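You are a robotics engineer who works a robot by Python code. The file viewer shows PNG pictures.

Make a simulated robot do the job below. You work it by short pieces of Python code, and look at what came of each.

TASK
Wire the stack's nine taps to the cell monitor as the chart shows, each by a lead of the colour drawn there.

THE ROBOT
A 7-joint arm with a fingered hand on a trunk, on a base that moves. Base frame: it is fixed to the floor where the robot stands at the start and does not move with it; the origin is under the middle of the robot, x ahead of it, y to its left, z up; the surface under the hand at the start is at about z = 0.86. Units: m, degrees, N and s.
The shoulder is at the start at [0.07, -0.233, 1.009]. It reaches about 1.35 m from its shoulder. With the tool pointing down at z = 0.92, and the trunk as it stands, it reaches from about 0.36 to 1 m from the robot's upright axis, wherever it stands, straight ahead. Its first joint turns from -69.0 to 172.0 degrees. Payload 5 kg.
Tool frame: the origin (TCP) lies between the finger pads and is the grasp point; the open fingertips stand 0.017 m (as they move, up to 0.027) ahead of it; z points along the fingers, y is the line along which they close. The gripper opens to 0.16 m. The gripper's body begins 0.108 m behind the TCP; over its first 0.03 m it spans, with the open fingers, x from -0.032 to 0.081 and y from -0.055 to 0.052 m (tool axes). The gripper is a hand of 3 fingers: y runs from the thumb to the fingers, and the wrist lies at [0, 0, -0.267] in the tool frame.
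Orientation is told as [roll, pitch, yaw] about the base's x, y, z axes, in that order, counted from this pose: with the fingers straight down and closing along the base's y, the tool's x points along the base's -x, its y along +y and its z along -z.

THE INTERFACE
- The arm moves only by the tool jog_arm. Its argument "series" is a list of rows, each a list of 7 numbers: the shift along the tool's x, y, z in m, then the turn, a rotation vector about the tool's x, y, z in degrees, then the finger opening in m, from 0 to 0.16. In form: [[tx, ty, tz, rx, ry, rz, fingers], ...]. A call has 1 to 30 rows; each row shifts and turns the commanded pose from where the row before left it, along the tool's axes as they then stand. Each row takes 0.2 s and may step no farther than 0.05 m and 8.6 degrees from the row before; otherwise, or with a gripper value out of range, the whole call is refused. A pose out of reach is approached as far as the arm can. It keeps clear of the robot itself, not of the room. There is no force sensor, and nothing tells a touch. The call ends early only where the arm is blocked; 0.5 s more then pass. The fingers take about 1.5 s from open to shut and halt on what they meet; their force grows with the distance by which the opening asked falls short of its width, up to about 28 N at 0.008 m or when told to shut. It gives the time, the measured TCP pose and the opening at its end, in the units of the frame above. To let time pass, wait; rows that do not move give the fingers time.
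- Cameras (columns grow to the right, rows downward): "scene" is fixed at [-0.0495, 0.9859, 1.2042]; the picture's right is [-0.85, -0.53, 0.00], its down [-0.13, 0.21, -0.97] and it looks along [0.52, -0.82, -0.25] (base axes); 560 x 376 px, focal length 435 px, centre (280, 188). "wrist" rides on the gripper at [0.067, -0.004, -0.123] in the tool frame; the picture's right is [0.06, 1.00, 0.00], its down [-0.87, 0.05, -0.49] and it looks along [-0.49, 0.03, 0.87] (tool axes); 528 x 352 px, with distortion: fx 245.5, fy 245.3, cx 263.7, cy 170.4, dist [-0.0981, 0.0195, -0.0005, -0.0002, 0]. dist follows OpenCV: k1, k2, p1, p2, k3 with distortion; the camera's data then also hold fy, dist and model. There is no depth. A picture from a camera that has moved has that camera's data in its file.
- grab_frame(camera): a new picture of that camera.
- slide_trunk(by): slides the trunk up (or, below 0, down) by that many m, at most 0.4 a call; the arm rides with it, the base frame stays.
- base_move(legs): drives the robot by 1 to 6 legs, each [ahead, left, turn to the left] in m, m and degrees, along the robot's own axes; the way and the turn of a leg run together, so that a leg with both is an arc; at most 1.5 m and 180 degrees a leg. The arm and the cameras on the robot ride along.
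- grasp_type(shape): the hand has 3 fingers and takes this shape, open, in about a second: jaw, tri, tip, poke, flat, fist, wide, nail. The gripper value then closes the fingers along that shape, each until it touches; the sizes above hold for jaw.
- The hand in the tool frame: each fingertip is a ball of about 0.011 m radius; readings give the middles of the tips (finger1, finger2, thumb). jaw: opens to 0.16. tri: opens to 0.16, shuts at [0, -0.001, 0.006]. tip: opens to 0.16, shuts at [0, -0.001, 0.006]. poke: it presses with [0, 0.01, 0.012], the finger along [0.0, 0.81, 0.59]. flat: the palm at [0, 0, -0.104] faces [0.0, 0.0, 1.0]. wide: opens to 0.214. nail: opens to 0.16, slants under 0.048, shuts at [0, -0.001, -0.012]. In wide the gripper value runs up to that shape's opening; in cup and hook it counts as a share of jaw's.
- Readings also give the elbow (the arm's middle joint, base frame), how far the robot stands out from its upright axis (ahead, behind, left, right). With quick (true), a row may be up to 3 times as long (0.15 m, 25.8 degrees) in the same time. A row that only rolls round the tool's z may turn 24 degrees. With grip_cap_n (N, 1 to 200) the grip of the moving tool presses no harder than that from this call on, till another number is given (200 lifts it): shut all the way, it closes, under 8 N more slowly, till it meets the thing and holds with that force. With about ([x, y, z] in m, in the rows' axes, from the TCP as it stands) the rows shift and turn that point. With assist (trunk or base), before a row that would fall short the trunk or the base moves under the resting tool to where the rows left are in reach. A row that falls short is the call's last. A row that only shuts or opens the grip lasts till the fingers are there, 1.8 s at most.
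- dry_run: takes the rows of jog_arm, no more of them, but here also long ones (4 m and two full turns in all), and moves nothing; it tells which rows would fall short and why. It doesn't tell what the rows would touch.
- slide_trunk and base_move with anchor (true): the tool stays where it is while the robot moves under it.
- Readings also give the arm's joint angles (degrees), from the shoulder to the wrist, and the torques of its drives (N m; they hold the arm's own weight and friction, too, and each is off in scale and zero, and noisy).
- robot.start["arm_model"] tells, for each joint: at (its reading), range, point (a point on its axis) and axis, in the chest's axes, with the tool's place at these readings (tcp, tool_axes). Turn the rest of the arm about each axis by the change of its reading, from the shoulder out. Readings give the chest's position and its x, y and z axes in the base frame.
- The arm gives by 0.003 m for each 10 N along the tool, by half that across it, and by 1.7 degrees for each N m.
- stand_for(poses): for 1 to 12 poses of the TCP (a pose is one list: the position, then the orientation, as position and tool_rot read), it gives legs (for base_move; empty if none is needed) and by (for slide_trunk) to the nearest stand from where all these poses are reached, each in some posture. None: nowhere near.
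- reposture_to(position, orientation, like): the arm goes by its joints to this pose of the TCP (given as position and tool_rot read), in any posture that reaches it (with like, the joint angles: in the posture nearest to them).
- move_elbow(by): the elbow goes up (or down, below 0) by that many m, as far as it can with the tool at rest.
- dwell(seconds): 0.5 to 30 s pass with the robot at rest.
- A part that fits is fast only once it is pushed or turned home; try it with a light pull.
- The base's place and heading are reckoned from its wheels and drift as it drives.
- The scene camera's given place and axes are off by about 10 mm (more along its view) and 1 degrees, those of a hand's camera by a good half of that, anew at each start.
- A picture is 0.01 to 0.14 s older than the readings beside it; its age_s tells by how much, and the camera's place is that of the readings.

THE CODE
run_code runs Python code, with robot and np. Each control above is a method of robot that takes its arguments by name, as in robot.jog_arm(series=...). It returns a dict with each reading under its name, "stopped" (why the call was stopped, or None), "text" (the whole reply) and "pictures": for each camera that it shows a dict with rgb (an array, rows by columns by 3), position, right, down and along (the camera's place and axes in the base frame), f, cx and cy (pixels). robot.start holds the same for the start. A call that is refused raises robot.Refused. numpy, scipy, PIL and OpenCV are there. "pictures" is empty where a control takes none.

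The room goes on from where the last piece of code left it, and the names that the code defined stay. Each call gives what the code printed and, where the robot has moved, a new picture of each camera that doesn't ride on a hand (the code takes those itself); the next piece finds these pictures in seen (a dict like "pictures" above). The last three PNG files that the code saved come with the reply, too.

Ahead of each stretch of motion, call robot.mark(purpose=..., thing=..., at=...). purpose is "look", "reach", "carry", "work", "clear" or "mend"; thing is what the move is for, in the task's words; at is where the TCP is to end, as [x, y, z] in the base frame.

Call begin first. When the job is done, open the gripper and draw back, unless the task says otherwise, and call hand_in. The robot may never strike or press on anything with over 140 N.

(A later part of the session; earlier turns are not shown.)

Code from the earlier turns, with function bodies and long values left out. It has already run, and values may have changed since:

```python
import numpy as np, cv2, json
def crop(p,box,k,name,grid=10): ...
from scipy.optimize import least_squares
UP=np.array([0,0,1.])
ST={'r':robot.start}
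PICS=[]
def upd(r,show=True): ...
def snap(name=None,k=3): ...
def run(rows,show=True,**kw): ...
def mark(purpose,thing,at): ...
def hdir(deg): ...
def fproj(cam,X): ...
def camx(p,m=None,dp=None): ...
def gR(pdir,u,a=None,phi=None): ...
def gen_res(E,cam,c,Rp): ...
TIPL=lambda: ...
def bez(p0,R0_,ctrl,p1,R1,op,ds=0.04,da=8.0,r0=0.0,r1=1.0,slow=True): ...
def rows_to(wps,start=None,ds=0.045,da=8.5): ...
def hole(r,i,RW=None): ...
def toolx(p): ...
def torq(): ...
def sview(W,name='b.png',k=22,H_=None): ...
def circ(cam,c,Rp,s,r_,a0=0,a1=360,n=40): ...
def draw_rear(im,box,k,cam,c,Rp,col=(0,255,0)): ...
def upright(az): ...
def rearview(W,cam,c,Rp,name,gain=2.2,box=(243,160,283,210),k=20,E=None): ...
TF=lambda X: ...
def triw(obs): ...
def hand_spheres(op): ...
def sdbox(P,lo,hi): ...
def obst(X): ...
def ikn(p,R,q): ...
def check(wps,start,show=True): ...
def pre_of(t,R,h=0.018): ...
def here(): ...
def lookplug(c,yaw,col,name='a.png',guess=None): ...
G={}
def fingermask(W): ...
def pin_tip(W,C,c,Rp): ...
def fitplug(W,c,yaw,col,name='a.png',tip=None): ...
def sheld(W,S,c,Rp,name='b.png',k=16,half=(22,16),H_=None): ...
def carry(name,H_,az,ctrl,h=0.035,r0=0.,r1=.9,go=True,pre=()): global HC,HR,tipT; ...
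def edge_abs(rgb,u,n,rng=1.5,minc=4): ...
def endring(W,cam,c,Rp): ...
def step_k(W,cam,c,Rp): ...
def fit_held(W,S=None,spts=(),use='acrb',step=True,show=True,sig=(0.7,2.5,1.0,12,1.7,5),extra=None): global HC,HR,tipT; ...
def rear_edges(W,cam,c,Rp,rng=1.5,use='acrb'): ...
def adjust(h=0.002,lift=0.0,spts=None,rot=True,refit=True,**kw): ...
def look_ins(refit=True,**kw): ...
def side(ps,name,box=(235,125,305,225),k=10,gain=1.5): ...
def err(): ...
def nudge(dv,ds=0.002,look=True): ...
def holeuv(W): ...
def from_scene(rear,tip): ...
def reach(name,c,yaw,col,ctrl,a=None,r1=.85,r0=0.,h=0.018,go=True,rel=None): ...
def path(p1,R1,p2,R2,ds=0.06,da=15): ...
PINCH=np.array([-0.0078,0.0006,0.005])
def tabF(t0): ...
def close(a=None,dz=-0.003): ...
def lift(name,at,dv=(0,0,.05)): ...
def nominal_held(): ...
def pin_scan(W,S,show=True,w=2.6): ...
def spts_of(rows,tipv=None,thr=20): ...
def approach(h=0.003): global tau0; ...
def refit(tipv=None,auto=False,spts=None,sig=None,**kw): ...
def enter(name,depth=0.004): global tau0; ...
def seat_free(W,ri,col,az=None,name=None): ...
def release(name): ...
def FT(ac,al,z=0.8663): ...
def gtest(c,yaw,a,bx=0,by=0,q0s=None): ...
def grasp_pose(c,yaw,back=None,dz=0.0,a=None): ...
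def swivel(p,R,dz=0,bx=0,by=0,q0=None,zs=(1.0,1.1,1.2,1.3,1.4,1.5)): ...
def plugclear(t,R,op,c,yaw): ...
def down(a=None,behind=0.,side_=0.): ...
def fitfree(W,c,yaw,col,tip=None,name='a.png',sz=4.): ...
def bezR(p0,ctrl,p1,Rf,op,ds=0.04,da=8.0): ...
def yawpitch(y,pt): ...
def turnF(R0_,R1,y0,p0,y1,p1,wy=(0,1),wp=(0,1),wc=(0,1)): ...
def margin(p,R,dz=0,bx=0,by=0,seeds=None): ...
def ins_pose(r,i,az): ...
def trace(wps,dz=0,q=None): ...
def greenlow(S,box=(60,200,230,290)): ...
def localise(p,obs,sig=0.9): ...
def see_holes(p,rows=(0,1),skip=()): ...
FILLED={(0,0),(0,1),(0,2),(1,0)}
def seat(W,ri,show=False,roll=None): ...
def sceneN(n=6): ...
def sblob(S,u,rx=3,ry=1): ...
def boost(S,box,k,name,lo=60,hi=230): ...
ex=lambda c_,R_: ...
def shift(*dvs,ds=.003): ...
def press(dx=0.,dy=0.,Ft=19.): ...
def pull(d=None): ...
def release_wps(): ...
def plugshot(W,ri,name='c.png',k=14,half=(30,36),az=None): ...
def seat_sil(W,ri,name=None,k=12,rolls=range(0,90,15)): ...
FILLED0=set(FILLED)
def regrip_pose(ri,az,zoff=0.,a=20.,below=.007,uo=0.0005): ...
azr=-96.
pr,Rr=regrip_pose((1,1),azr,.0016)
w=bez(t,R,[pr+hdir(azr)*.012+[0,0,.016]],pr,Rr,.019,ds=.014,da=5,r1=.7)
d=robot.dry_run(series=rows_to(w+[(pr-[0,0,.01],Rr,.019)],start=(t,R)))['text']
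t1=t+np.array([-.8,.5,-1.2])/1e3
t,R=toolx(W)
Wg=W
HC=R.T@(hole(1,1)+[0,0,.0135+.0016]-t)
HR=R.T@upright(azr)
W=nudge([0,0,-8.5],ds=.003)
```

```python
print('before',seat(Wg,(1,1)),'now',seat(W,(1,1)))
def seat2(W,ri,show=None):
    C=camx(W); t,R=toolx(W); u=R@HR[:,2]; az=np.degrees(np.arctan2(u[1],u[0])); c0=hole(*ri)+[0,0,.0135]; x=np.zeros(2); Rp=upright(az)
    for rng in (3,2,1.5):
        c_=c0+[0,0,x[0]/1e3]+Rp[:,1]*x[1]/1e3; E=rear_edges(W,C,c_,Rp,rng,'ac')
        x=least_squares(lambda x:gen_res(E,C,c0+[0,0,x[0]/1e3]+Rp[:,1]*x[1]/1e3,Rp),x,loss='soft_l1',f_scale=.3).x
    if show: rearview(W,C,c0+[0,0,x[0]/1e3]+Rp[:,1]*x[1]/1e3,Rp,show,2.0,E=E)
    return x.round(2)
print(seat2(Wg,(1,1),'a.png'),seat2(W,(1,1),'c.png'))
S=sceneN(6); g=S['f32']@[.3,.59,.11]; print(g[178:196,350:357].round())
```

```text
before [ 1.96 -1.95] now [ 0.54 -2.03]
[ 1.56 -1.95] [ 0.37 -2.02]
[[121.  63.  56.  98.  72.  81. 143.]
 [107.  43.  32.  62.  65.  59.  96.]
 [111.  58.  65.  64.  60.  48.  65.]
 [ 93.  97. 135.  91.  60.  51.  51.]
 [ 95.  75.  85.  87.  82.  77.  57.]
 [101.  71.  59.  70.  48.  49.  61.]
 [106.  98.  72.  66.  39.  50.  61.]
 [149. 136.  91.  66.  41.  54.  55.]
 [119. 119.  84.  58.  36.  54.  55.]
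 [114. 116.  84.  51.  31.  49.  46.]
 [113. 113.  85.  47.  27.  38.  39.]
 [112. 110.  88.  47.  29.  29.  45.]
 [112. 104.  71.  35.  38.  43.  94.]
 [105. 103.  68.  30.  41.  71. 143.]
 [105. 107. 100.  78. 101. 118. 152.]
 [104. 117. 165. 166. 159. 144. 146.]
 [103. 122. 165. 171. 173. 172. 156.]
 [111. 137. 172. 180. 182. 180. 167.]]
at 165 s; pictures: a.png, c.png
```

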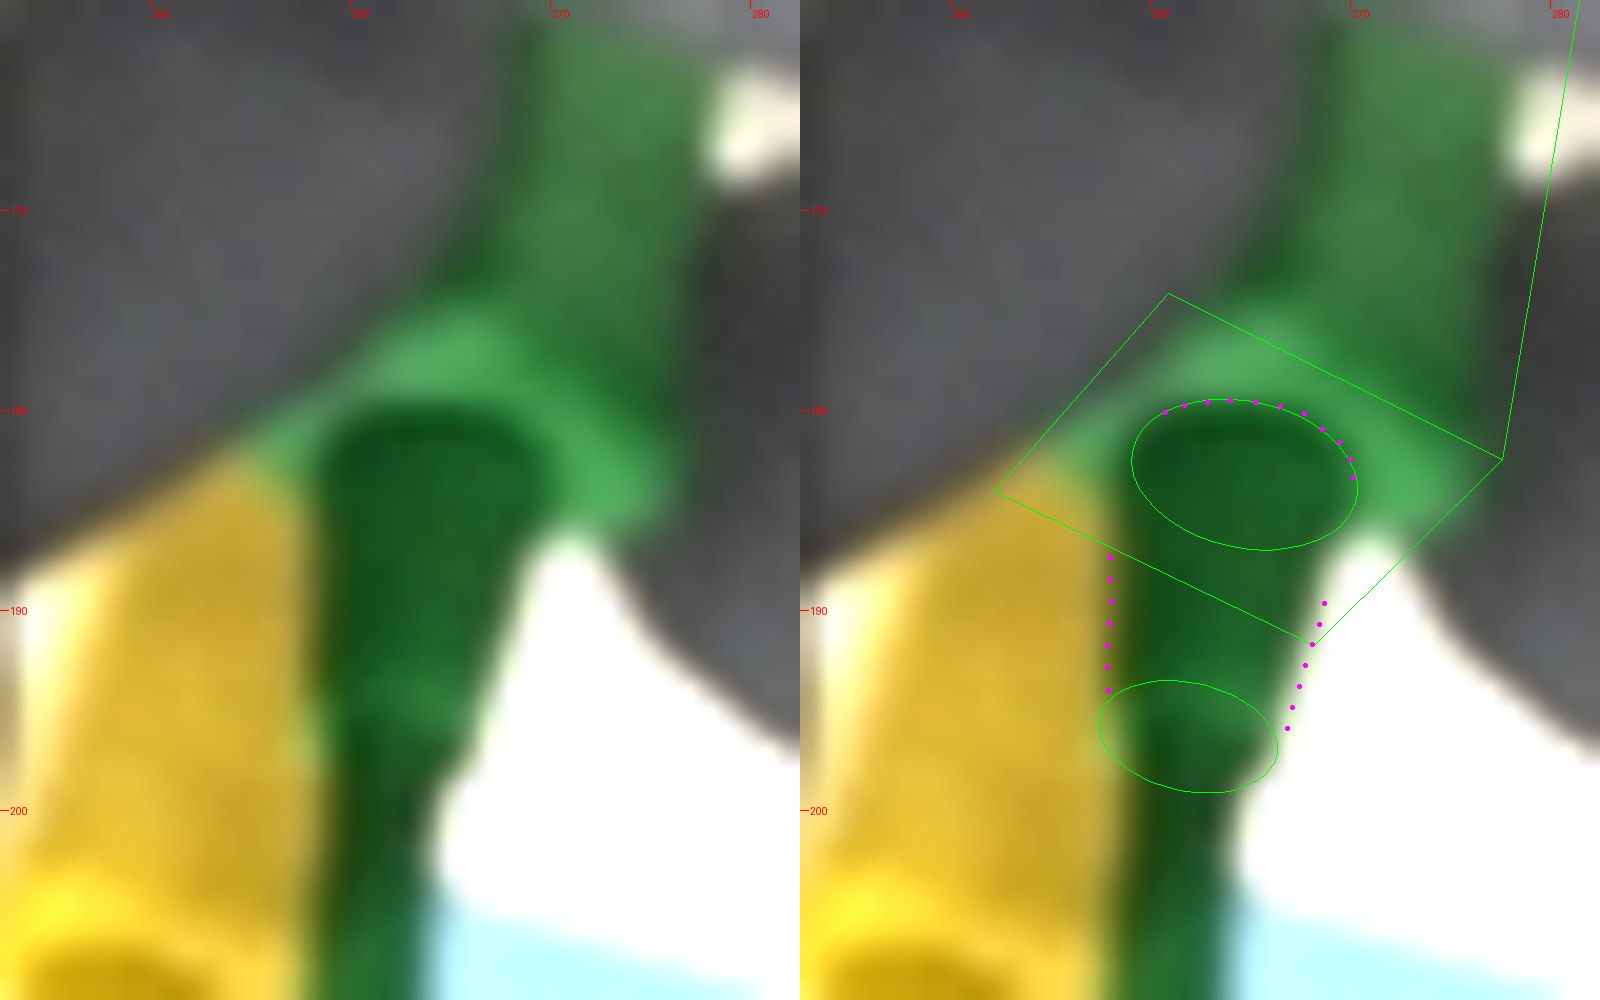

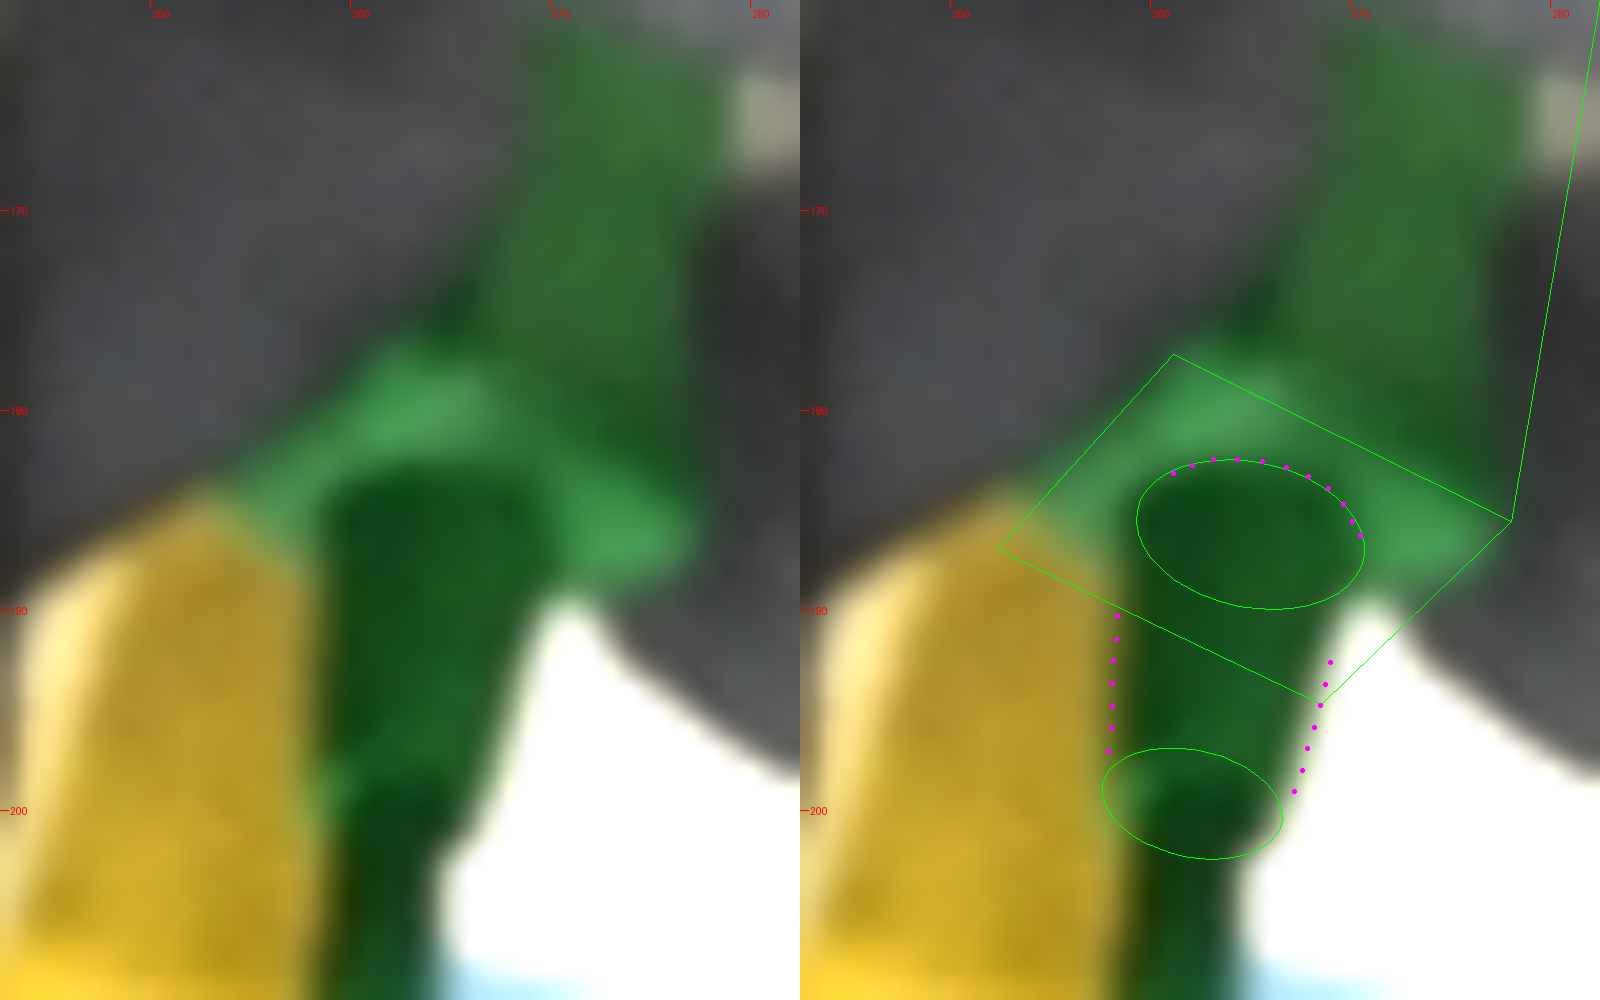

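```python
W=nudge([1.5,-.1,-1.8]); print(seat(W,(1,1)),seat2(W,(1,1)))
pull(); print(seat2(G['Wa'],(1,1)))
```

```text
holes [(1, 2), (1, 3)] dp [-0.75  1.7  -1.33 -0.01  0.   -0.01] res 0.8
tip-hole [  1.7    0.88 -18.73] F [-1.7  0.5 22.2] tips y [ 0.0021  0.0148 -0.0089]
scene tip [351.25 198.6 ] root [351.61 192.44]
scene hole [352.42 191.42]
[ 0.64 -1.43] [ 0.24 -1.43]
holes [(1, 2), (1, 3)] dp [-0.8  -0.3  -0.51 -0.    0.   -0.  ] res 0.4
tip-hole [  1.73   0.   -16.63] F [ 0.1  0.6 -4.1] tips y [ 0.0021  0.0149 -0.0089]
scene tip [351.42 197.71] root [351.76 191.56]
scene hole [352.42 191.42]
seat after pull [ 0.32 -1.62]
[ 0.22 -1.62]
at 167 s; pictures: scene, b.png, c.png
```

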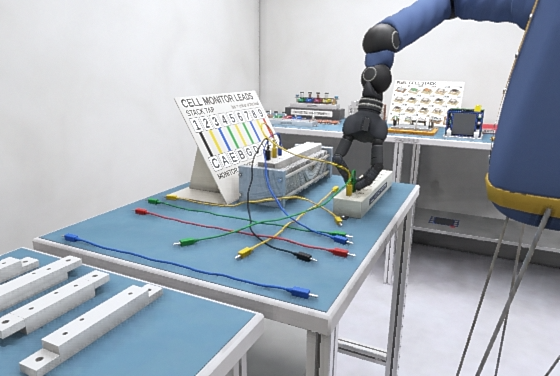

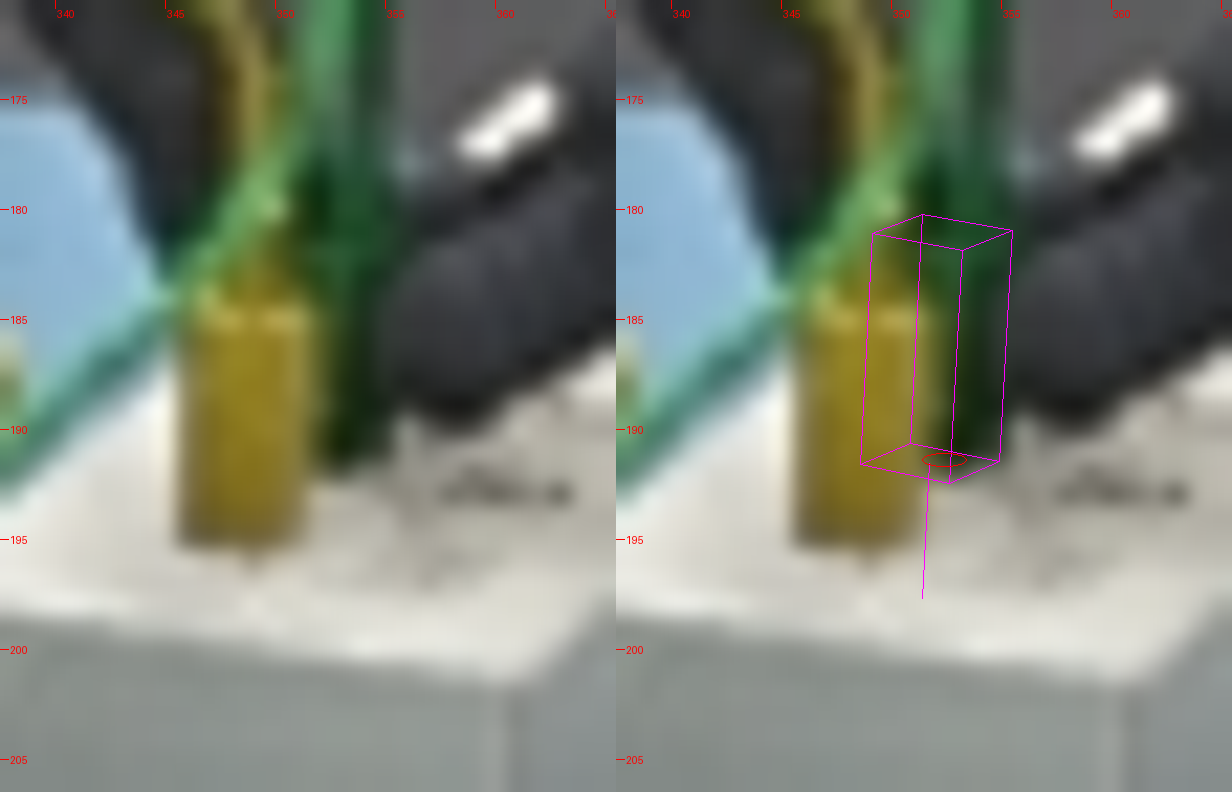

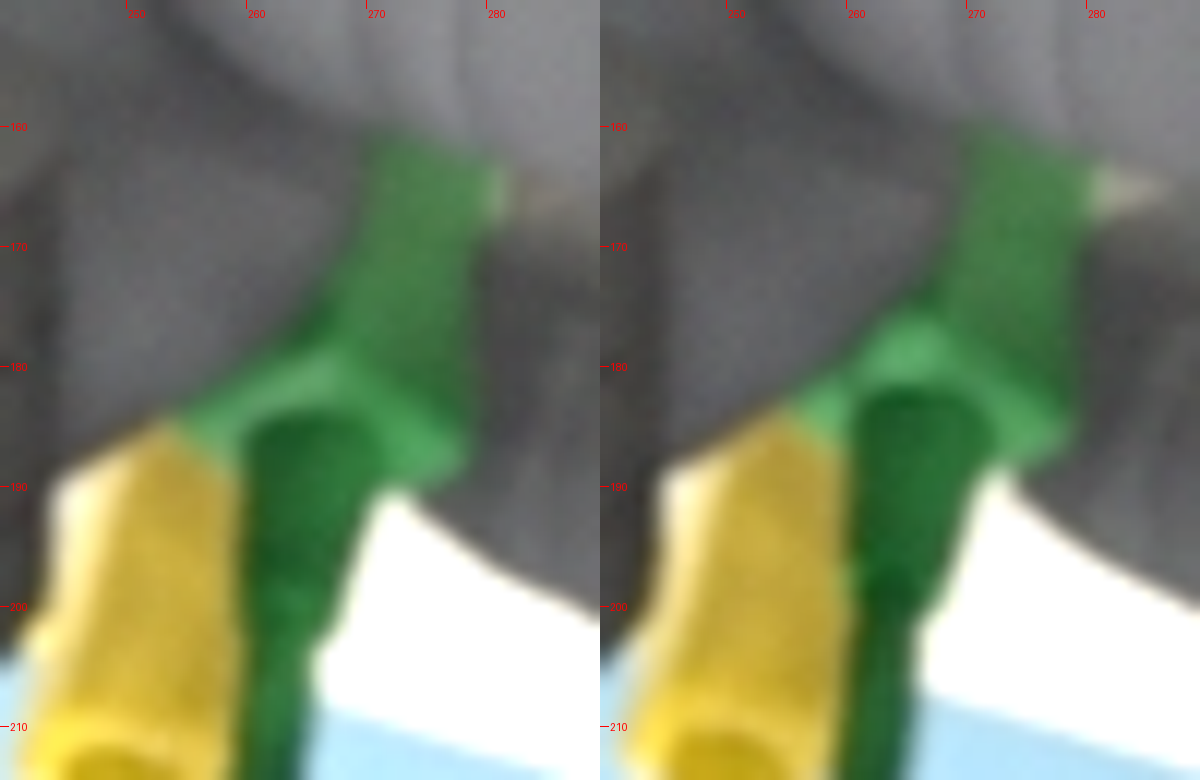

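```python
S=sceneN(4); crop(S,(165,225,215,255),22,'a.png',grid=5); crop(S,(130,120,380,290),5,'b.png',grid=20)
c,yaw=from_scene((194.3,241.2),(172.7,243.2)); print(c,yaw)
def plan_reach(c,yaw,ctrl,dy,rel=True,h=.018,wy=(0,.85),wp=(.2,.85),y0=None,p0=90,a=None,verbose=False):
    st=here(); pg,Rg=grasp_pose(c,yaw,a=a); pp=pre_of(pg,Rg,h); pre=release_wps() if rel else []; s2=(pre[-1][0],pre[-1][1]) if pre else st
    y0=G['az'] if y0 is None else y0; y1=y0+((yaw-y0)%360 if dy>0 else -((y0-yaw)%360))
    wps=bezR(s2[0],ctrl(s2[0],pp),pp,turnF(s2[1],Rg,y0,p0,y1,0,wy=wy,wp=wp,wc=(0,.85)),.014,da=8.3)
    check(wps+[(pg,Rg,.005)],s2); rows=rows_to(wps,start=s2,ds=.0499,da=8.59)
    d=robot.dry_run(series=rows_to(pre+wps,start=st,ds=.0499,da=8.59)[:30])['text'].split('\n')[0]; print(len(pre),len(rows),d)
    if verbose: trace(wps)
    G['plan']=(pre,wps,pg,c,yaw)
ct=lambda a,b:[a+[0,0,.14],b+[-.04,-.05,.22]]
plan_reach(c,yaw,ct,+1,verbose=True); plan_reach(c,yaw,ct,-1,verbose=True)
```

```text
len 0.0419
[0.5242 0.4139 0.8663] 47.539711585014
{'stack': (0.122, 'f1'), 'mon': (0.06, 'f1'), 'chart': (0.183, 'f2M'), 'table': (0.006, 'thP')} ik 0.0909 [ 107.   -7. -147.  117.   26.  -56. -172.]
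3 24 would fall short: row 25 (row 25: joint 3, 7 at its end (1 is at the shoulder); short by 0.012 m and 1.0 degrees; another posture of the arm reaches the last pose; with assist the robot looks for a place from which the rows are in reach)
[ 0.35 -0.02  0.99] [ 112.   58. -117.  141.  -56.    3.  -34.] el [ 0.23 -0.54  1.43] 0.0
[ 0.35 -0.01  1.01] [ 112.   57. -114.  139.  -58.    9.  -41.] el [ 0.24 -0.53  1.44] 0.0
[0.36 0.01 1.03] [ 112.   54. -111.  137.  -59.   15.  -47.] el [ 0.26 -0.51  1.45] 0.0
[0.36 0.04 1.05] [ 111.   50. -108.  134.  -60.   19.  -53.] el [ 0.28 -0.49  1.46] 0.0
[0.37 0.06 1.06] [ 112.   46. -107.  132.  -62.   21.  -58.] el [ 0.31 -0.46  1.47] 0.0
[0.38 0.08 1.06] [ 113.   39. -107.  131.  -65.   21.  -60.] el [ 0.34 -0.41  1.5 ] 0.0
[0.38 0.1  1.07] [ 115.   34. -107.  130.  -67.   20.  -63.] el [ 0.37 -0.36  1.52] 0.0
[0.39 0.12 1.07] [ 117.   28. -108.  129.  -68.   18.  -66.] el [ 0.38 -0.31  1.54] 0.0
[0.4  0.14 1.07] [ 118.   23. -109.  129.  -69.   16.  -69.] el [ 0.39 -0.27  1.57] 0.0
[0.41 0.16 1.07] [ 120.   18. -110.  128.  -69.   13.  -72.] el [ 0.4  -0.22  1.59] 0.0
[0.41 0.18 1.07] [ 121.   14. -111.  128.  -69.    9.  -75.] el [ 0.4  -0.18  1.6 ] 0.0
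[0.42 0.2  1.07] [ 122.   10. -111.  129.  -69.    4.  -78.] el [ 0.4  -0.14  1.61] 0.0
[0.43 0.22 1.06] [ 123.    7. -112.  129.  -68.   -1.  -81.] el [ 0.4  -0.11  1.62] 0.0
[0.44 0.24 1.06] [ 123.    4. -113.  130.  -68.   -8.  -84.] el [ 0.4  -0.09  1.62] 0.0
[0.44 0.26 1.05] [ 123.    2. -115.  131.  -67.  -15.  -87.] el [ 0.4  -0.06  1.62] 0.0
[0.45 0.28 1.04] [ 121.    0. -116.  131.  -66.  -24.  -91.] el [ 0.41 -0.05  1.61] 0.0
[0.46 0.3  1.03] [ 119.    0. -117.  132.  -65.  -33.  -96.] el [ 0.42 -0.05  1.58] 0.0
[0.46 0.32 1.02] [ 115.    1. -118.  132.  -62.  -42. -105.] el [ 0.44 -0.06  1.55] 0.0
[0.47 0.34 1.01] [ 110.    5. -119.  131.  -55.  -52. -120.] el [ 0.45 -0.1   1.5 ] 0.0
[0.48 0.35 0.99] [ 103.   12. -119.  131.  -37.  -58. -147.] el [ 0.47 -0.17  1.43] 0.0
[0.48 0.37 0.98] [ 109.    8. -137.  129.    3.  -58. -172.] el [ 0.46 -0.14  1.48] 0.0116
[0.49 0.38 0.95] [ 113.   -4. -147.  125.   23.  -57. -172.] el [ 0.45 -0.02  1.52] 0.0457
[0.5  0.4  0.91] [ 110.   -6. -147.  121.   24.  -57. -172.] el [ 0.45 -0.    1.49] 0.0638
[0.51 0.41 0.9 ] [ 108.   -7. -147.  120.   25.  -57. -172.] el [0.46 0.01 1.47] 0.0786
{'stack': (0.083, 'j5'), 'mon': (0.002, 'fa'), 'chart': (0.183, 'f2M'), 'table': (0.005, 'elb')} ik 0.05 [ 40.  24. -75. 117.  -9. -52. 118.]
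3 32 would fall short: row 6, 7, 8, 9, 10, 11, 12, 13 (row 6: joint 3, 4 at its end (1 is at the shoulder); short by 0.018 m and 8.0 degrees; another posture of the arm reaches the last pose; with assist the robot looks for a place from which the rows are in reach)
[ 0.35 -0.02  0.98] [ 111.   58. -118.  142.  -56.   -1.  -26.] el [ 0.23 -0.54  1.43] 0.0
[ 0.35 -0.01  1.  ] [ 111.   58. -114.  144.  -58.   -2.  -15.] el [ 0.23 -0.54  1.43] 0.0008
[ 0.35 -0.    1.02] [ 111.   57. -111.  144.  -60.   -4.   -4.] el [ 0.24 -0.53  1.44] 0.0203
[0.35 0.01 1.03] [ 112.   54. -109.  144.  -62.   -6.    9.] el [ 0.25 -0.52  1.45] 0.0354
[0.36 0.02 1.04] [ 113.   51. -108.  144.  -64.   -8.   21.] el [ 0.28 -0.49  1.46] 0.0456
[0.36 0.04 1.05] [ 114.   46. -107.  144.  -66.  -10.   35.] el [ 0.3  -0.46  1.48] 0.0503
[0.37 0.05 1.06] [ 115.   40. -107.  144.  -68.  -10.   48.] el [ 0.33 -0.42  1.51] 0.0426
[0.37 0.07 1.06] [ 117.   35. -108.  144.  -69.   -5.   58.] el [ 0.35 -0.37  1.54] 0.0115
[0.38 0.08 1.07] [ 119.   31. -108.  142.  -70.   -0.   66.] el [ 0.36 -0.34  1.56] 0.0
[0.38 0.1  1.07] [ 119.   28. -109.  138.  -70.    5.   72.] el [ 0.37 -0.31  1.57] 0.0
[0.39 0.11 1.07] [ 119.   25. -109.  134.  -69.    9.   78.] el [ 0.38 -0.29  1.57] 0.0
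[0.4  0.13 1.07] [ 119.   24. -109.  131.  -68.   14.   84.] el [ 0.39 -0.27  1.57] 0.0
[0.4  0.15 1.07] [ 118.   23. -109.  127.  -68.   18.   89.] el [ 0.39 -0.27  1.57] 0.0
[0.41 0.16 1.07] [ 117.   22. -109.  124.  -67.   21.   95.] el [ 0.4  -0.26  1.56] 0.0
[0.41 0.18 1.07] [ 116.   22. -108.  122.  -65.   23.  100.] el [ 0.4  -0.26  1.55] 0.0
[0.42 0.19 1.07] [ 114.   23. -107.  120.  -64.   24.  106.] el [ 0.41 -0.27  1.53] 0.0
[0.42 0.21 1.07] [ 111.   24. -106.  118.  -62.   25.  112.] el [ 0.41 -0.28  1.51] 0.0
[0.43 0.22 1.06] [ 109.   25. -104.  117.  -60.   24.  119.] el [ 0.42 -0.29  1.49] 0.0
[0.43 0.24 1.06] [ 106.   27. -102.  117.  -58.   22.  125.] el [ 0.42 -0.3   1.46] 0.0
[0.44 0.25 1.05] [ 103.   29. -100.  117.  -56.   19.  131.] el [ 0.42 -0.32  1.43] 0.0
[0.44 0.27 1.05] [ 99.  30. -98. 118. -54.  15. 138.] el [ 0.42 -0.33  1.4 ] 0.0
[0.45 0.28 1.04] [ 96.  31. -96. 119. -51.  10. 143.] el [ 0.42 -0.34  1.37] 0.0
[0.45 0.3  1.03] [ 92.  33. -94. 121. -49.   4. 148.] el [ 0.41 -0.35  1.34] 0.0
[0.46 0.31 1.03] [ 88.  33. -92. 123. -46.  -4. 153.] el [ 0.41 -0.36  1.31] 0.0
[0.46 0.32 1.02] [ 84.  34. -90. 124. -44. -13. 156.] el [ 0.4  -0.36  1.27] 0.0
[0.47 0.33 1.01] [ 79.  33. -89. 126. -41. -22. 159.] el [ 0.4  -0.36  1.24] 0.0
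[0.47 0.35 1.  ] [ 74.  32. -88. 127. -38. -32. 159.] el [ 0.39 -0.35  1.19] 0.0
[0.48 0.36 0.99] [ 69.  31. -86. 128. -34. -43. 157.] el [ 0.39 -0.34  1.15] 0.0
[0.48 0.37 0.98] [ 62.  29. -85. 128. -25. -54. 150.] el [ 0.37 -0.32  1.09] 0.0
[0.49 0.38 0.95] [ 56.  28. -85. 125. -15. -56. 139.] el [ 0.35 -0.3   1.04] 0.0
[0.5  0.4  0.91] [ 52.  26. -85. 121.  -9. -54. 131.] el [ 0.33 -0.29  1.01] 0.0
[0.51 0.41 0.9 ] [ 50.  25. -84. 120.  -7. -53. 127.] el [ 0.32 -0.29  0.99] 0.0
at 167 s; pictures: scene, a.png, b.png
```

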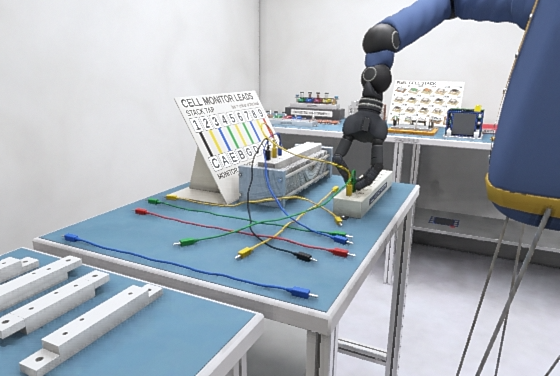

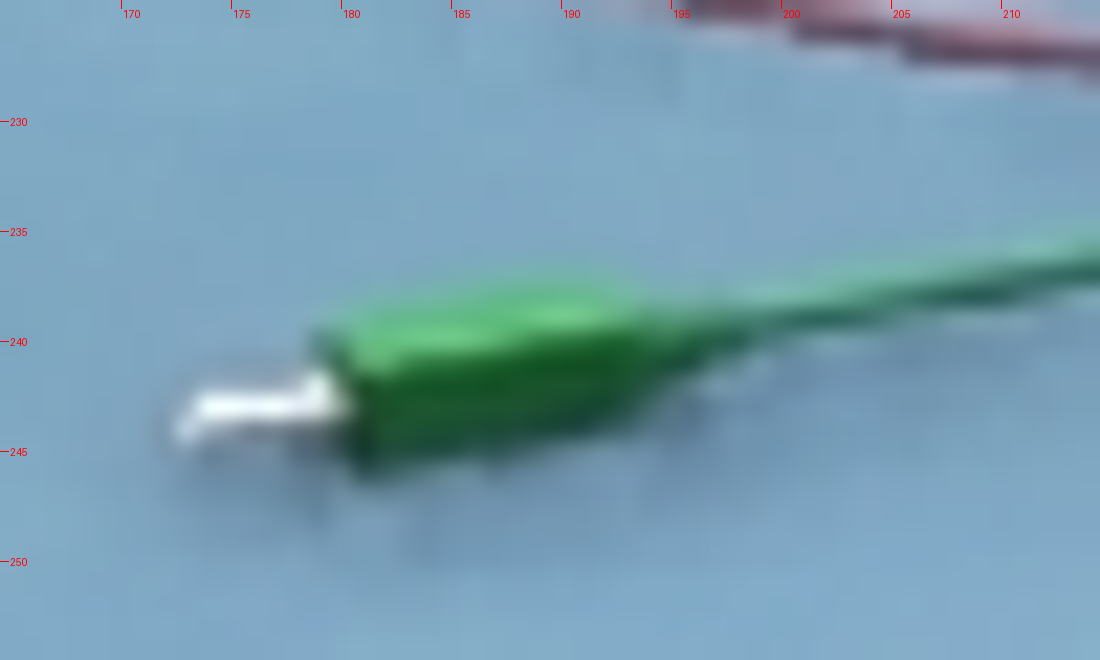

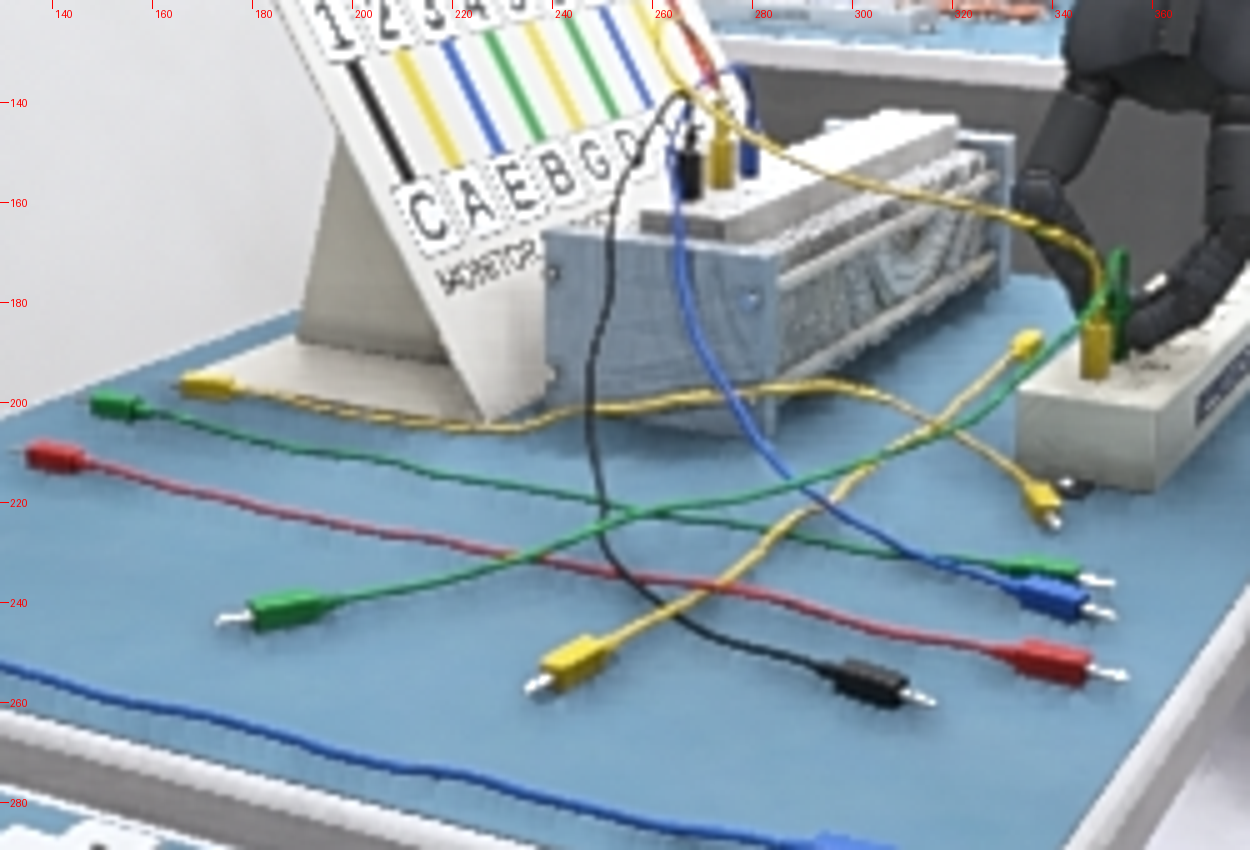

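```python
c,yaw=from_scene((193.8,240.7),(172.6,243.6)); print(c,yaw)
plan_reach(c,yaw,lambda a,b:[a+[.08,-.01,.15],b+[-.0,-.06,.26]],-1,wy=(.08,.9),wp=(.15,.9),verbose=True)
pre,wps,pg,_,_=G['plan']; swivel(wps[-4][0],wps[-4][1],q0=[69,31,-86,128,-34,-43,157],zs=(1.15,1.2,1.25,1.3,1.35)); swivel(pg,wps[-1][1],q0=[50,25,-84,120,-7,-53,127],zs=(1.0,1.1,1.2,1.3))
```

```text
len 0.0416
[0.5256 0.4134 0.8663] 54.22423236157371
{'stack': (0.059, 'j5'), 'mon': (0.01, 'elb'), 'chart': (0.169, 'box'), 'table': (0.006, 'thP')} ik 0.0 [ 44.  26. -75. 116. -16. -44. 123.]
3 32 every row is in reach
[ 0.36 -0.02  0.99] [ 112.   58. -117.  140.  -56.    2.  -31.] el [ 0.23 -0.54  1.43] 0.0
[ 0.37 -0.01  1.02] [ 112.   57. -113.  139.  -58.    5.  -27.] el [ 0.23 -0.53  1.44] 0.0
[0.38 0.   1.03] [ 112.   56. -110.  140.  -59.    3.  -17.] el [ 0.24 -0.53  1.44] 0.0
[0.39 0.01 1.05] [ 112.   55. -108.  141.  -60.    1.   -7.] el [ 0.25 -0.52  1.45] 0.0
[0.4  0.03 1.05] [ 113.   50. -107.  140.  -64.    1.    5.] el [ 0.28 -0.49  1.47] 0.0
[0.41 0.04 1.06] [ 114.   45. -107.  139.  -67.    2.   16.] el [ 0.31 -0.45  1.49] 0.0
[0.41 0.05 1.07] [ 116.   40. -107.  137.  -69.    4.   26.] el [ 0.33 -0.41  1.51] 0.0
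[0.42 0.07 1.08] [ 117.   36. -107.  134.  -70.    8.   34.] el [ 0.35 -0.38  1.53] 0.0
[0.43 0.08 1.08] [ 118.   32. -108.  131.  -71.   11.   42.] el [ 0.36 -0.35  1.55] 0.0
[0.43 0.1  1.08] [ 118.   29. -109.  127.  -71.   15.   49.] el [ 0.37 -0.32  1.56] 0.0
[0.44 0.11 1.09] [ 119.   26. -109.  124.  -71.   19.   55.] el [ 0.38 -0.29  1.56] 0.0
[0.45 0.13 1.09] [ 118.   24. -110.  120.  -70.   23.   61.] el [ 0.39 -0.28  1.57] 0.0
[0.45 0.15 1.09] [ 118.   22. -110.  117.  -70.   26.   67.] el [ 0.4  -0.26  1.56] 0.0
[0.46 0.16 1.09] [ 117.   21. -110.  114.  -69.   30.   73.] el [ 0.4  -0.25  1.56] 0.0
[0.46 0.18 1.09] [ 116.   21. -110.  111.  -68.   32.   80.] el [ 0.41 -0.25  1.55] 0.0
[0.47 0.2  1.09] [ 114.   21. -109.  109.  -66.   34.   86.] el [ 0.42 -0.25  1.53] 0.0
[0.47 0.21 1.08] [ 112.   21. -108.  108.  -65.   34.   93.] el [ 0.42 -0.25  1.51] 0.0
[0.47 0.23 1.08] [ 109.   22. -106.  107.  -63.   34.  100.] el [ 0.43 -0.26  1.49] 0.0
[0.48 0.25 1.07] [ 106.   24. -104.  107.  -61.   33.  107.] el [ 0.43 -0.27  1.47] 0.0
[0.48 0.26 1.07] [ 103.   25. -101.  107.  -58.   30.  115.] el [ 0.43 -0.29  1.44] 0.0
[0.49 0.28 1.06] [100.  27. -99. 108. -56.  26. 122.] el [ 0.43 -0.3   1.41] 0.0
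[0.49 0.29 1.05] [ 96.  28. -96. 109. -53.  22. 128.] el [ 0.43 -0.31  1.38] 0.0
[0.49 0.31 1.04] [ 92.  30. -94. 111. -50.  16. 134.] el [ 0.42 -0.33  1.34] 0.0
[0.5  0.32 1.03] [ 88.  31. -92. 113. -47.   9. 140.] el [ 0.42 -0.34  1.31] 0.0
[0.5  0.33 1.02] [ 84.  32. -90. 115. -45.   1. 144.] el [ 0.41 -0.34  1.28] 0.0
[0.5  0.34 1.01] [ 80.  32. -88. 118. -42.  -7. 147.] el [ 0.41 -0.35  1.24] 0.0
[0.5  0.36 1.  ] [ 75.  32. -87. 120. -39. -17. 149.] el [ 0.4  -0.35  1.2 ] 0.0
[0.5  0.37 0.98] [ 70.  32. -85. 121. -35. -27. 150.] el [ 0.39 -0.34  1.16] 0.0
[0.51 0.38 0.97] [ 64.  31. -84. 123. -29. -37. 147.] el [ 0.37 -0.33  1.11] 0.0
[0.51 0.38 0.95] [ 58.  29. -83. 123. -20. -46. 140.] el [ 0.35 -0.32  1.06] 0.0
[0.51 0.4  0.91] [ 54.  28. -83. 120. -15. -45. 133.] el [ 0.34 -0.31  1.03] 0.0
[0.51 0.4  0.9 ] [ 51.  27. -83. 119. -14. -45. 130.] el [ 0.32 -0.3   1.01] 0.0
1.15 err 0.0 [ 69.  31. -90. 123. -25. -36. 149.] el [ 0.39 -0.34  1.15] j5 [0.41 0.09 1.14]
1.2 err 0.0 [ 76.  30. -98. 123. -20. -35. 152.] el [ 0.41 -0.33  1.2 ] j5 [0.41 0.09 1.14]
1.25 err 0.0 [  83.   29. -106.  123.  -14.  -35.  155.] el [ 0.42 -0.32  1.25] j5 [0.41 0.09 1.15]
1.3 err 0.0 [  89.   27. -114.  123.   -8.  -35.  157.] el [ 0.43 -0.3   1.3 ] j5 [0.41 0.09 1.15]
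1.35 err 0.0 [  95.   24. -121.  123.   -3.  -34.  160.] el [ 0.44 -0.28  1.35] j5 [0.41 0.09 1.15]
1.0 err 0.0 [ 50.  27. -83. 116. -12. -43. 128.] el [ 0.32 -0.3   1.  ] j5 [0.38 0.12 1.01]
1.1 err 0.0 [  65.   26. -101.  116.   -2.  -43.  137.] el [ 0.39 -0.29  1.1 ] j5 [0.39 0.12 1.02]
1.2 err 0.0 [  78.   22. -117.  116.    6.  -43.  146.] el [ 0.44 -0.26  1.2 ] j5 [0.39 0.13 1.03]
1.3 err 0.0 [  90.   15. -132.  116.   16.  -44.  156.] el [ 0.47 -0.2   1.3 ] j5 [0.4  0.13 1.04]
at 167 s; pictures: scene
```

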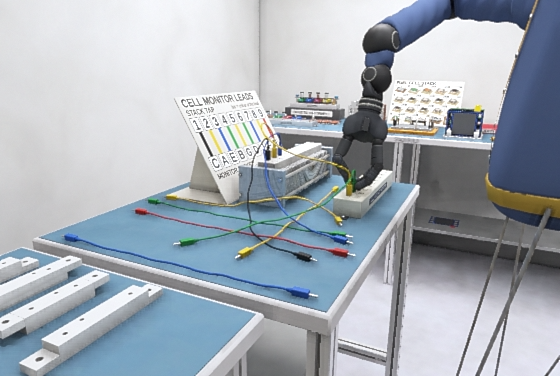

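```python
def go_plan(name,rel,col,split=0,elb=1.25,ri=None):
    pre,wps,pg,c,yaw=G['plan']
    if pre:
        mark('clear',rel,pre[-1][0]); run(rows_to(pre,start=here()),False); W=snap(); G['Wrel']=W; localise(W,see_holes(W))
        if ri is not None:
            try: seat_sil(W,ri,'c.png')
            except Exception as e: print('seat_sil',e)
    mark('reach',name,pg); n=len(wps)-split; r=run(rows_to(wps[:n],start=here(),ds=.0499,da=8.59)); print('elbow',r['elbow'])
    if r['stopped']: return None
    if split:
        G['Wmid']=snap()
        if r['elbow'][2]<elb-.04: r=upd(robot.move_elbow(by=float(round(elb-r['elbow'][2],3)))); print('elbow',r['elbow']); snap()
        r=run(rows_to(wps[n:],start=here(),ds=.0499,da=8.59)); print('elbow',r['elbow'])
    W=lookplug(c,yaw,col); crop(W,(0,0,528,352),2,'b.png',grid=20); return W
W=go_plan('green lead, free plug','green lead, plug in socket B','G',split=3,elb=1.27,ri=(1,1))
```

```text
holes [(1, 2), (1, 3)] dp [-0.29  0.61  0.71  0.    0.01  0.01] res 0.3
(1, 1) z -0.04 roll 69 tilt 0.0 -1.6 bias -0.22 n 43 score 0.16
t 174.9 stop None p [0.506, 0.3746, 0.9664] rot [36.5, 49.7, -74.5] op 0.0137 q [72.2, 31.0, -93.1, 123.1, -23.4, -35.8, 150.5]
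elbow [0.3944, -0.3344, 1.1717]
t 176.1 stop None p [0.5069, 0.3745, 0.9647] rot [36.5, 49.7, -74.6] op 0.0137 q [83.3, 29.1, -107.3, 123.3, -13.0, -35.1, 154.7]
elbow [0.4205, -0.3149, 1.262]
t 177.0 stop None p [0.5079, 0.4039, 0.8987] rot [40.8, 51.8, -78.1] op 0.0137 q [74.3, 25.0, -109.9, 119.3, 1.4, -44.4, 143.4]
elbow [0.419, -0.2783, 1.1742]
plug [0.5292 0.4127 0.8663] 61.2 59 rms 0.31 tip None
at 177 s; pictures: scene, c.png, a.png, b.png
```

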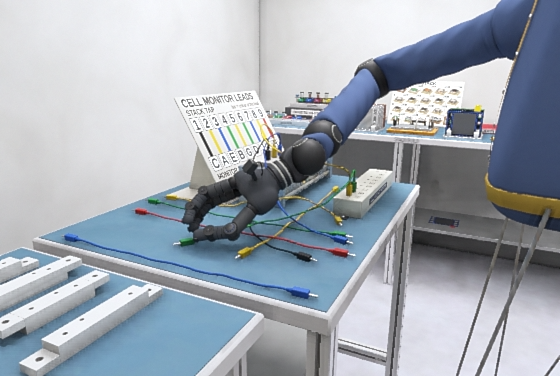

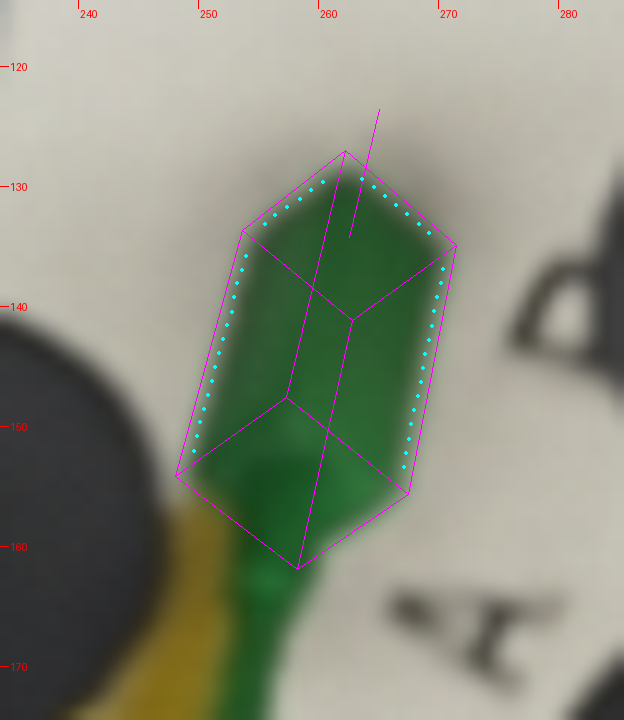

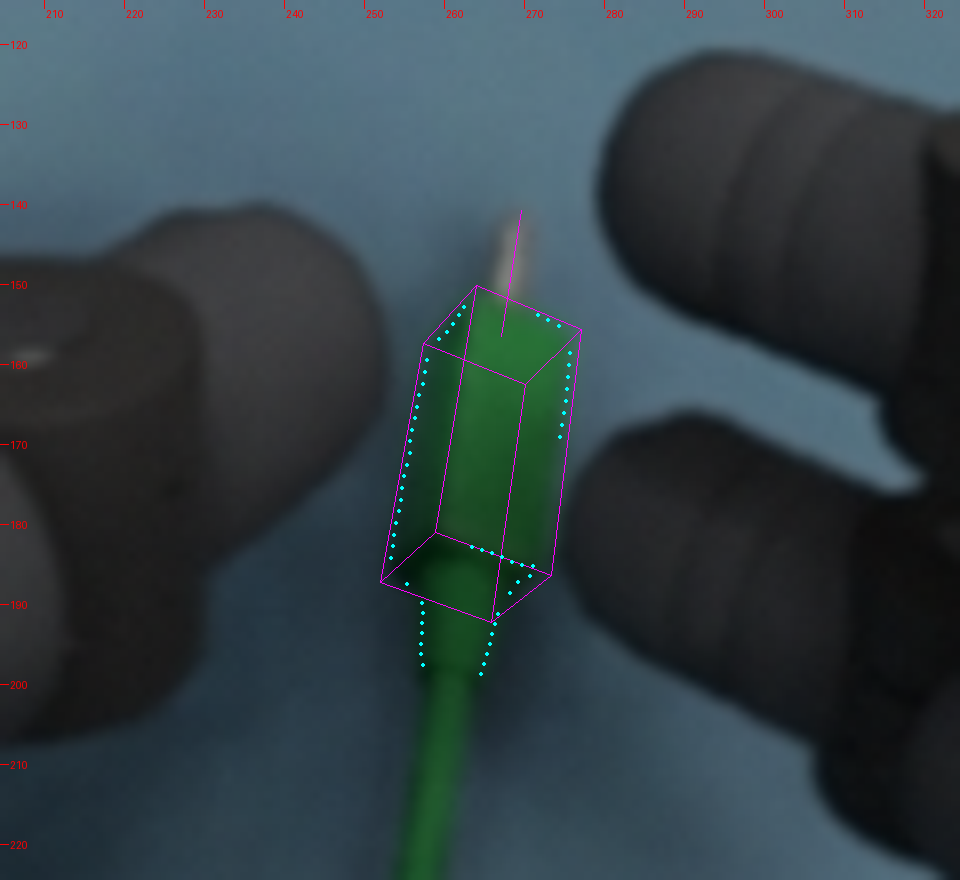

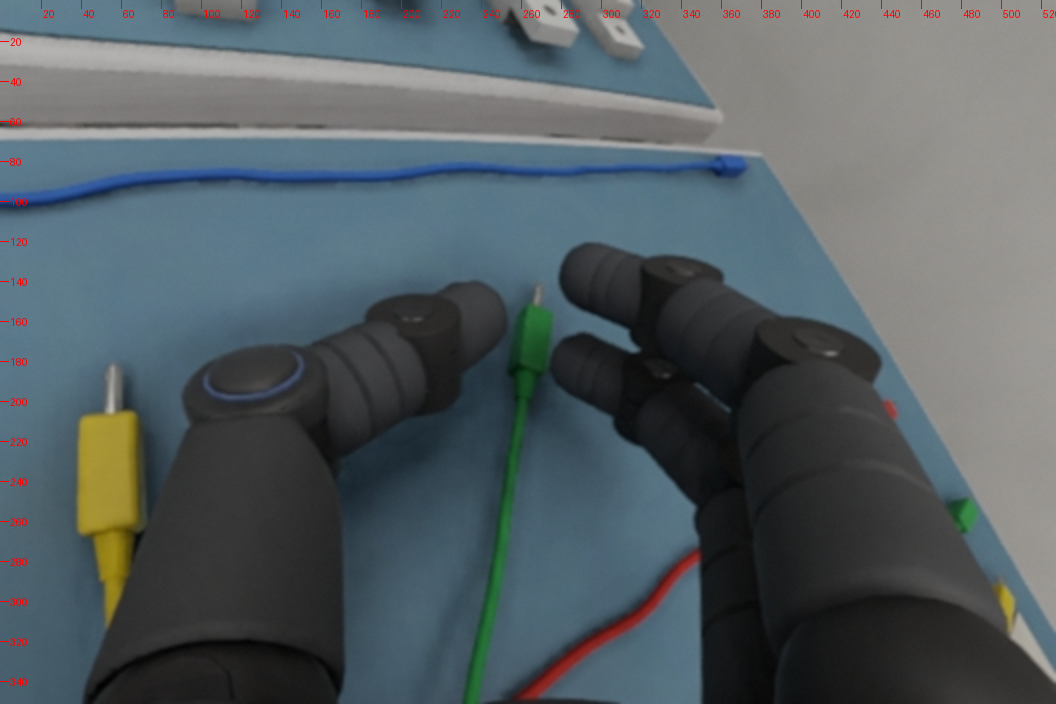

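```python
pg,Rg=grasp_pose(G['c'],G['yaw']); check([(pg,Rg,.014)],here()); G['back']=0.0085; down()
```

```text
{'stack': (0.044, 'j5'), 'mon': (0.076, 'j5'), 'chart': (0.164, 'box'), 'table': (0.004, 'thP')} ik 0.0 [  72.   27. -108.  115.   -1.  -33.  140.]
plug [0.5289 0.4119 0.8663] 61.7 60 rms 0.45 tip [271.5843 135.8456]
err (p,s,u) [-1.3  0.9  0.7] F -0.4
at 178 s; pictures: scene, a.png
```

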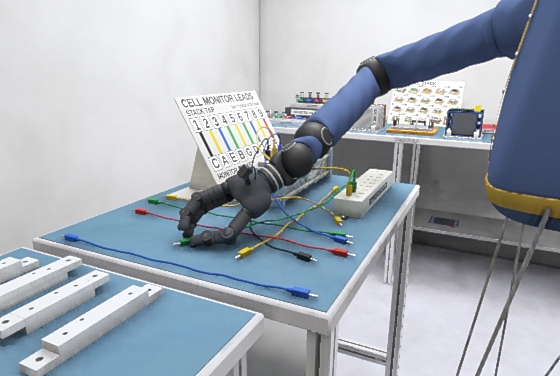

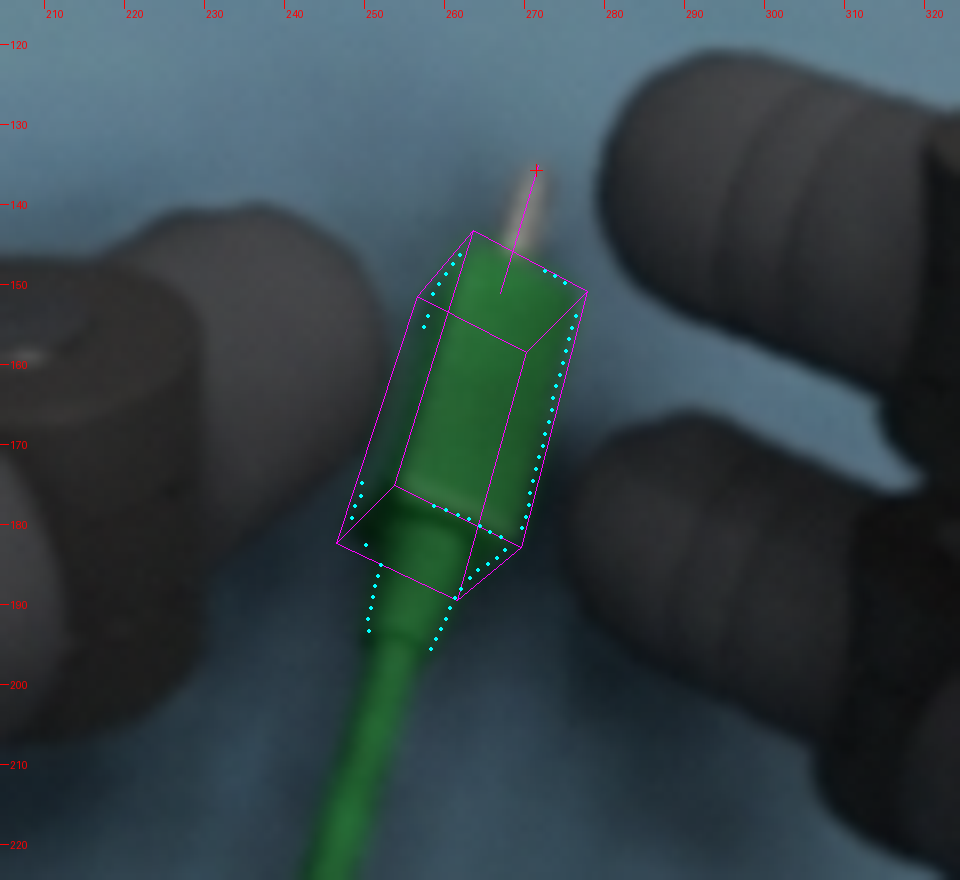

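```python
close(); G['ri']=(0,3); G['shift']=np.array([0.0002,0,0.0012])
lift('green lead, free plug',hole(0,3)+[0,0,.03],dv=(-.012,-.02,.05))
side([G['W'],G['Wc'],G['Wl']],'a.png',box=(235,125,305,215),k=7,gain=1.6)
```

```text
closed 0.0017 [ 0.0143  0.002   0.0031 -0.0156  0.0143  0.007   0.0002 -0.0095  0.0028] F 12.7 f2 h 0.0113 unmoved plug (p,s,u) [ 10.3  -5.6 -14.3]
lifted 0.0017 [ 0.0143  0.002   0.0031 -0.0156  0.0143  0.007   0.0003 -0.0104  0.0039]
scene tip [182.18 218.9 ] root [190.12 217.84]
at 181 s; pictures: scene, b.png, c.png, a.png
```

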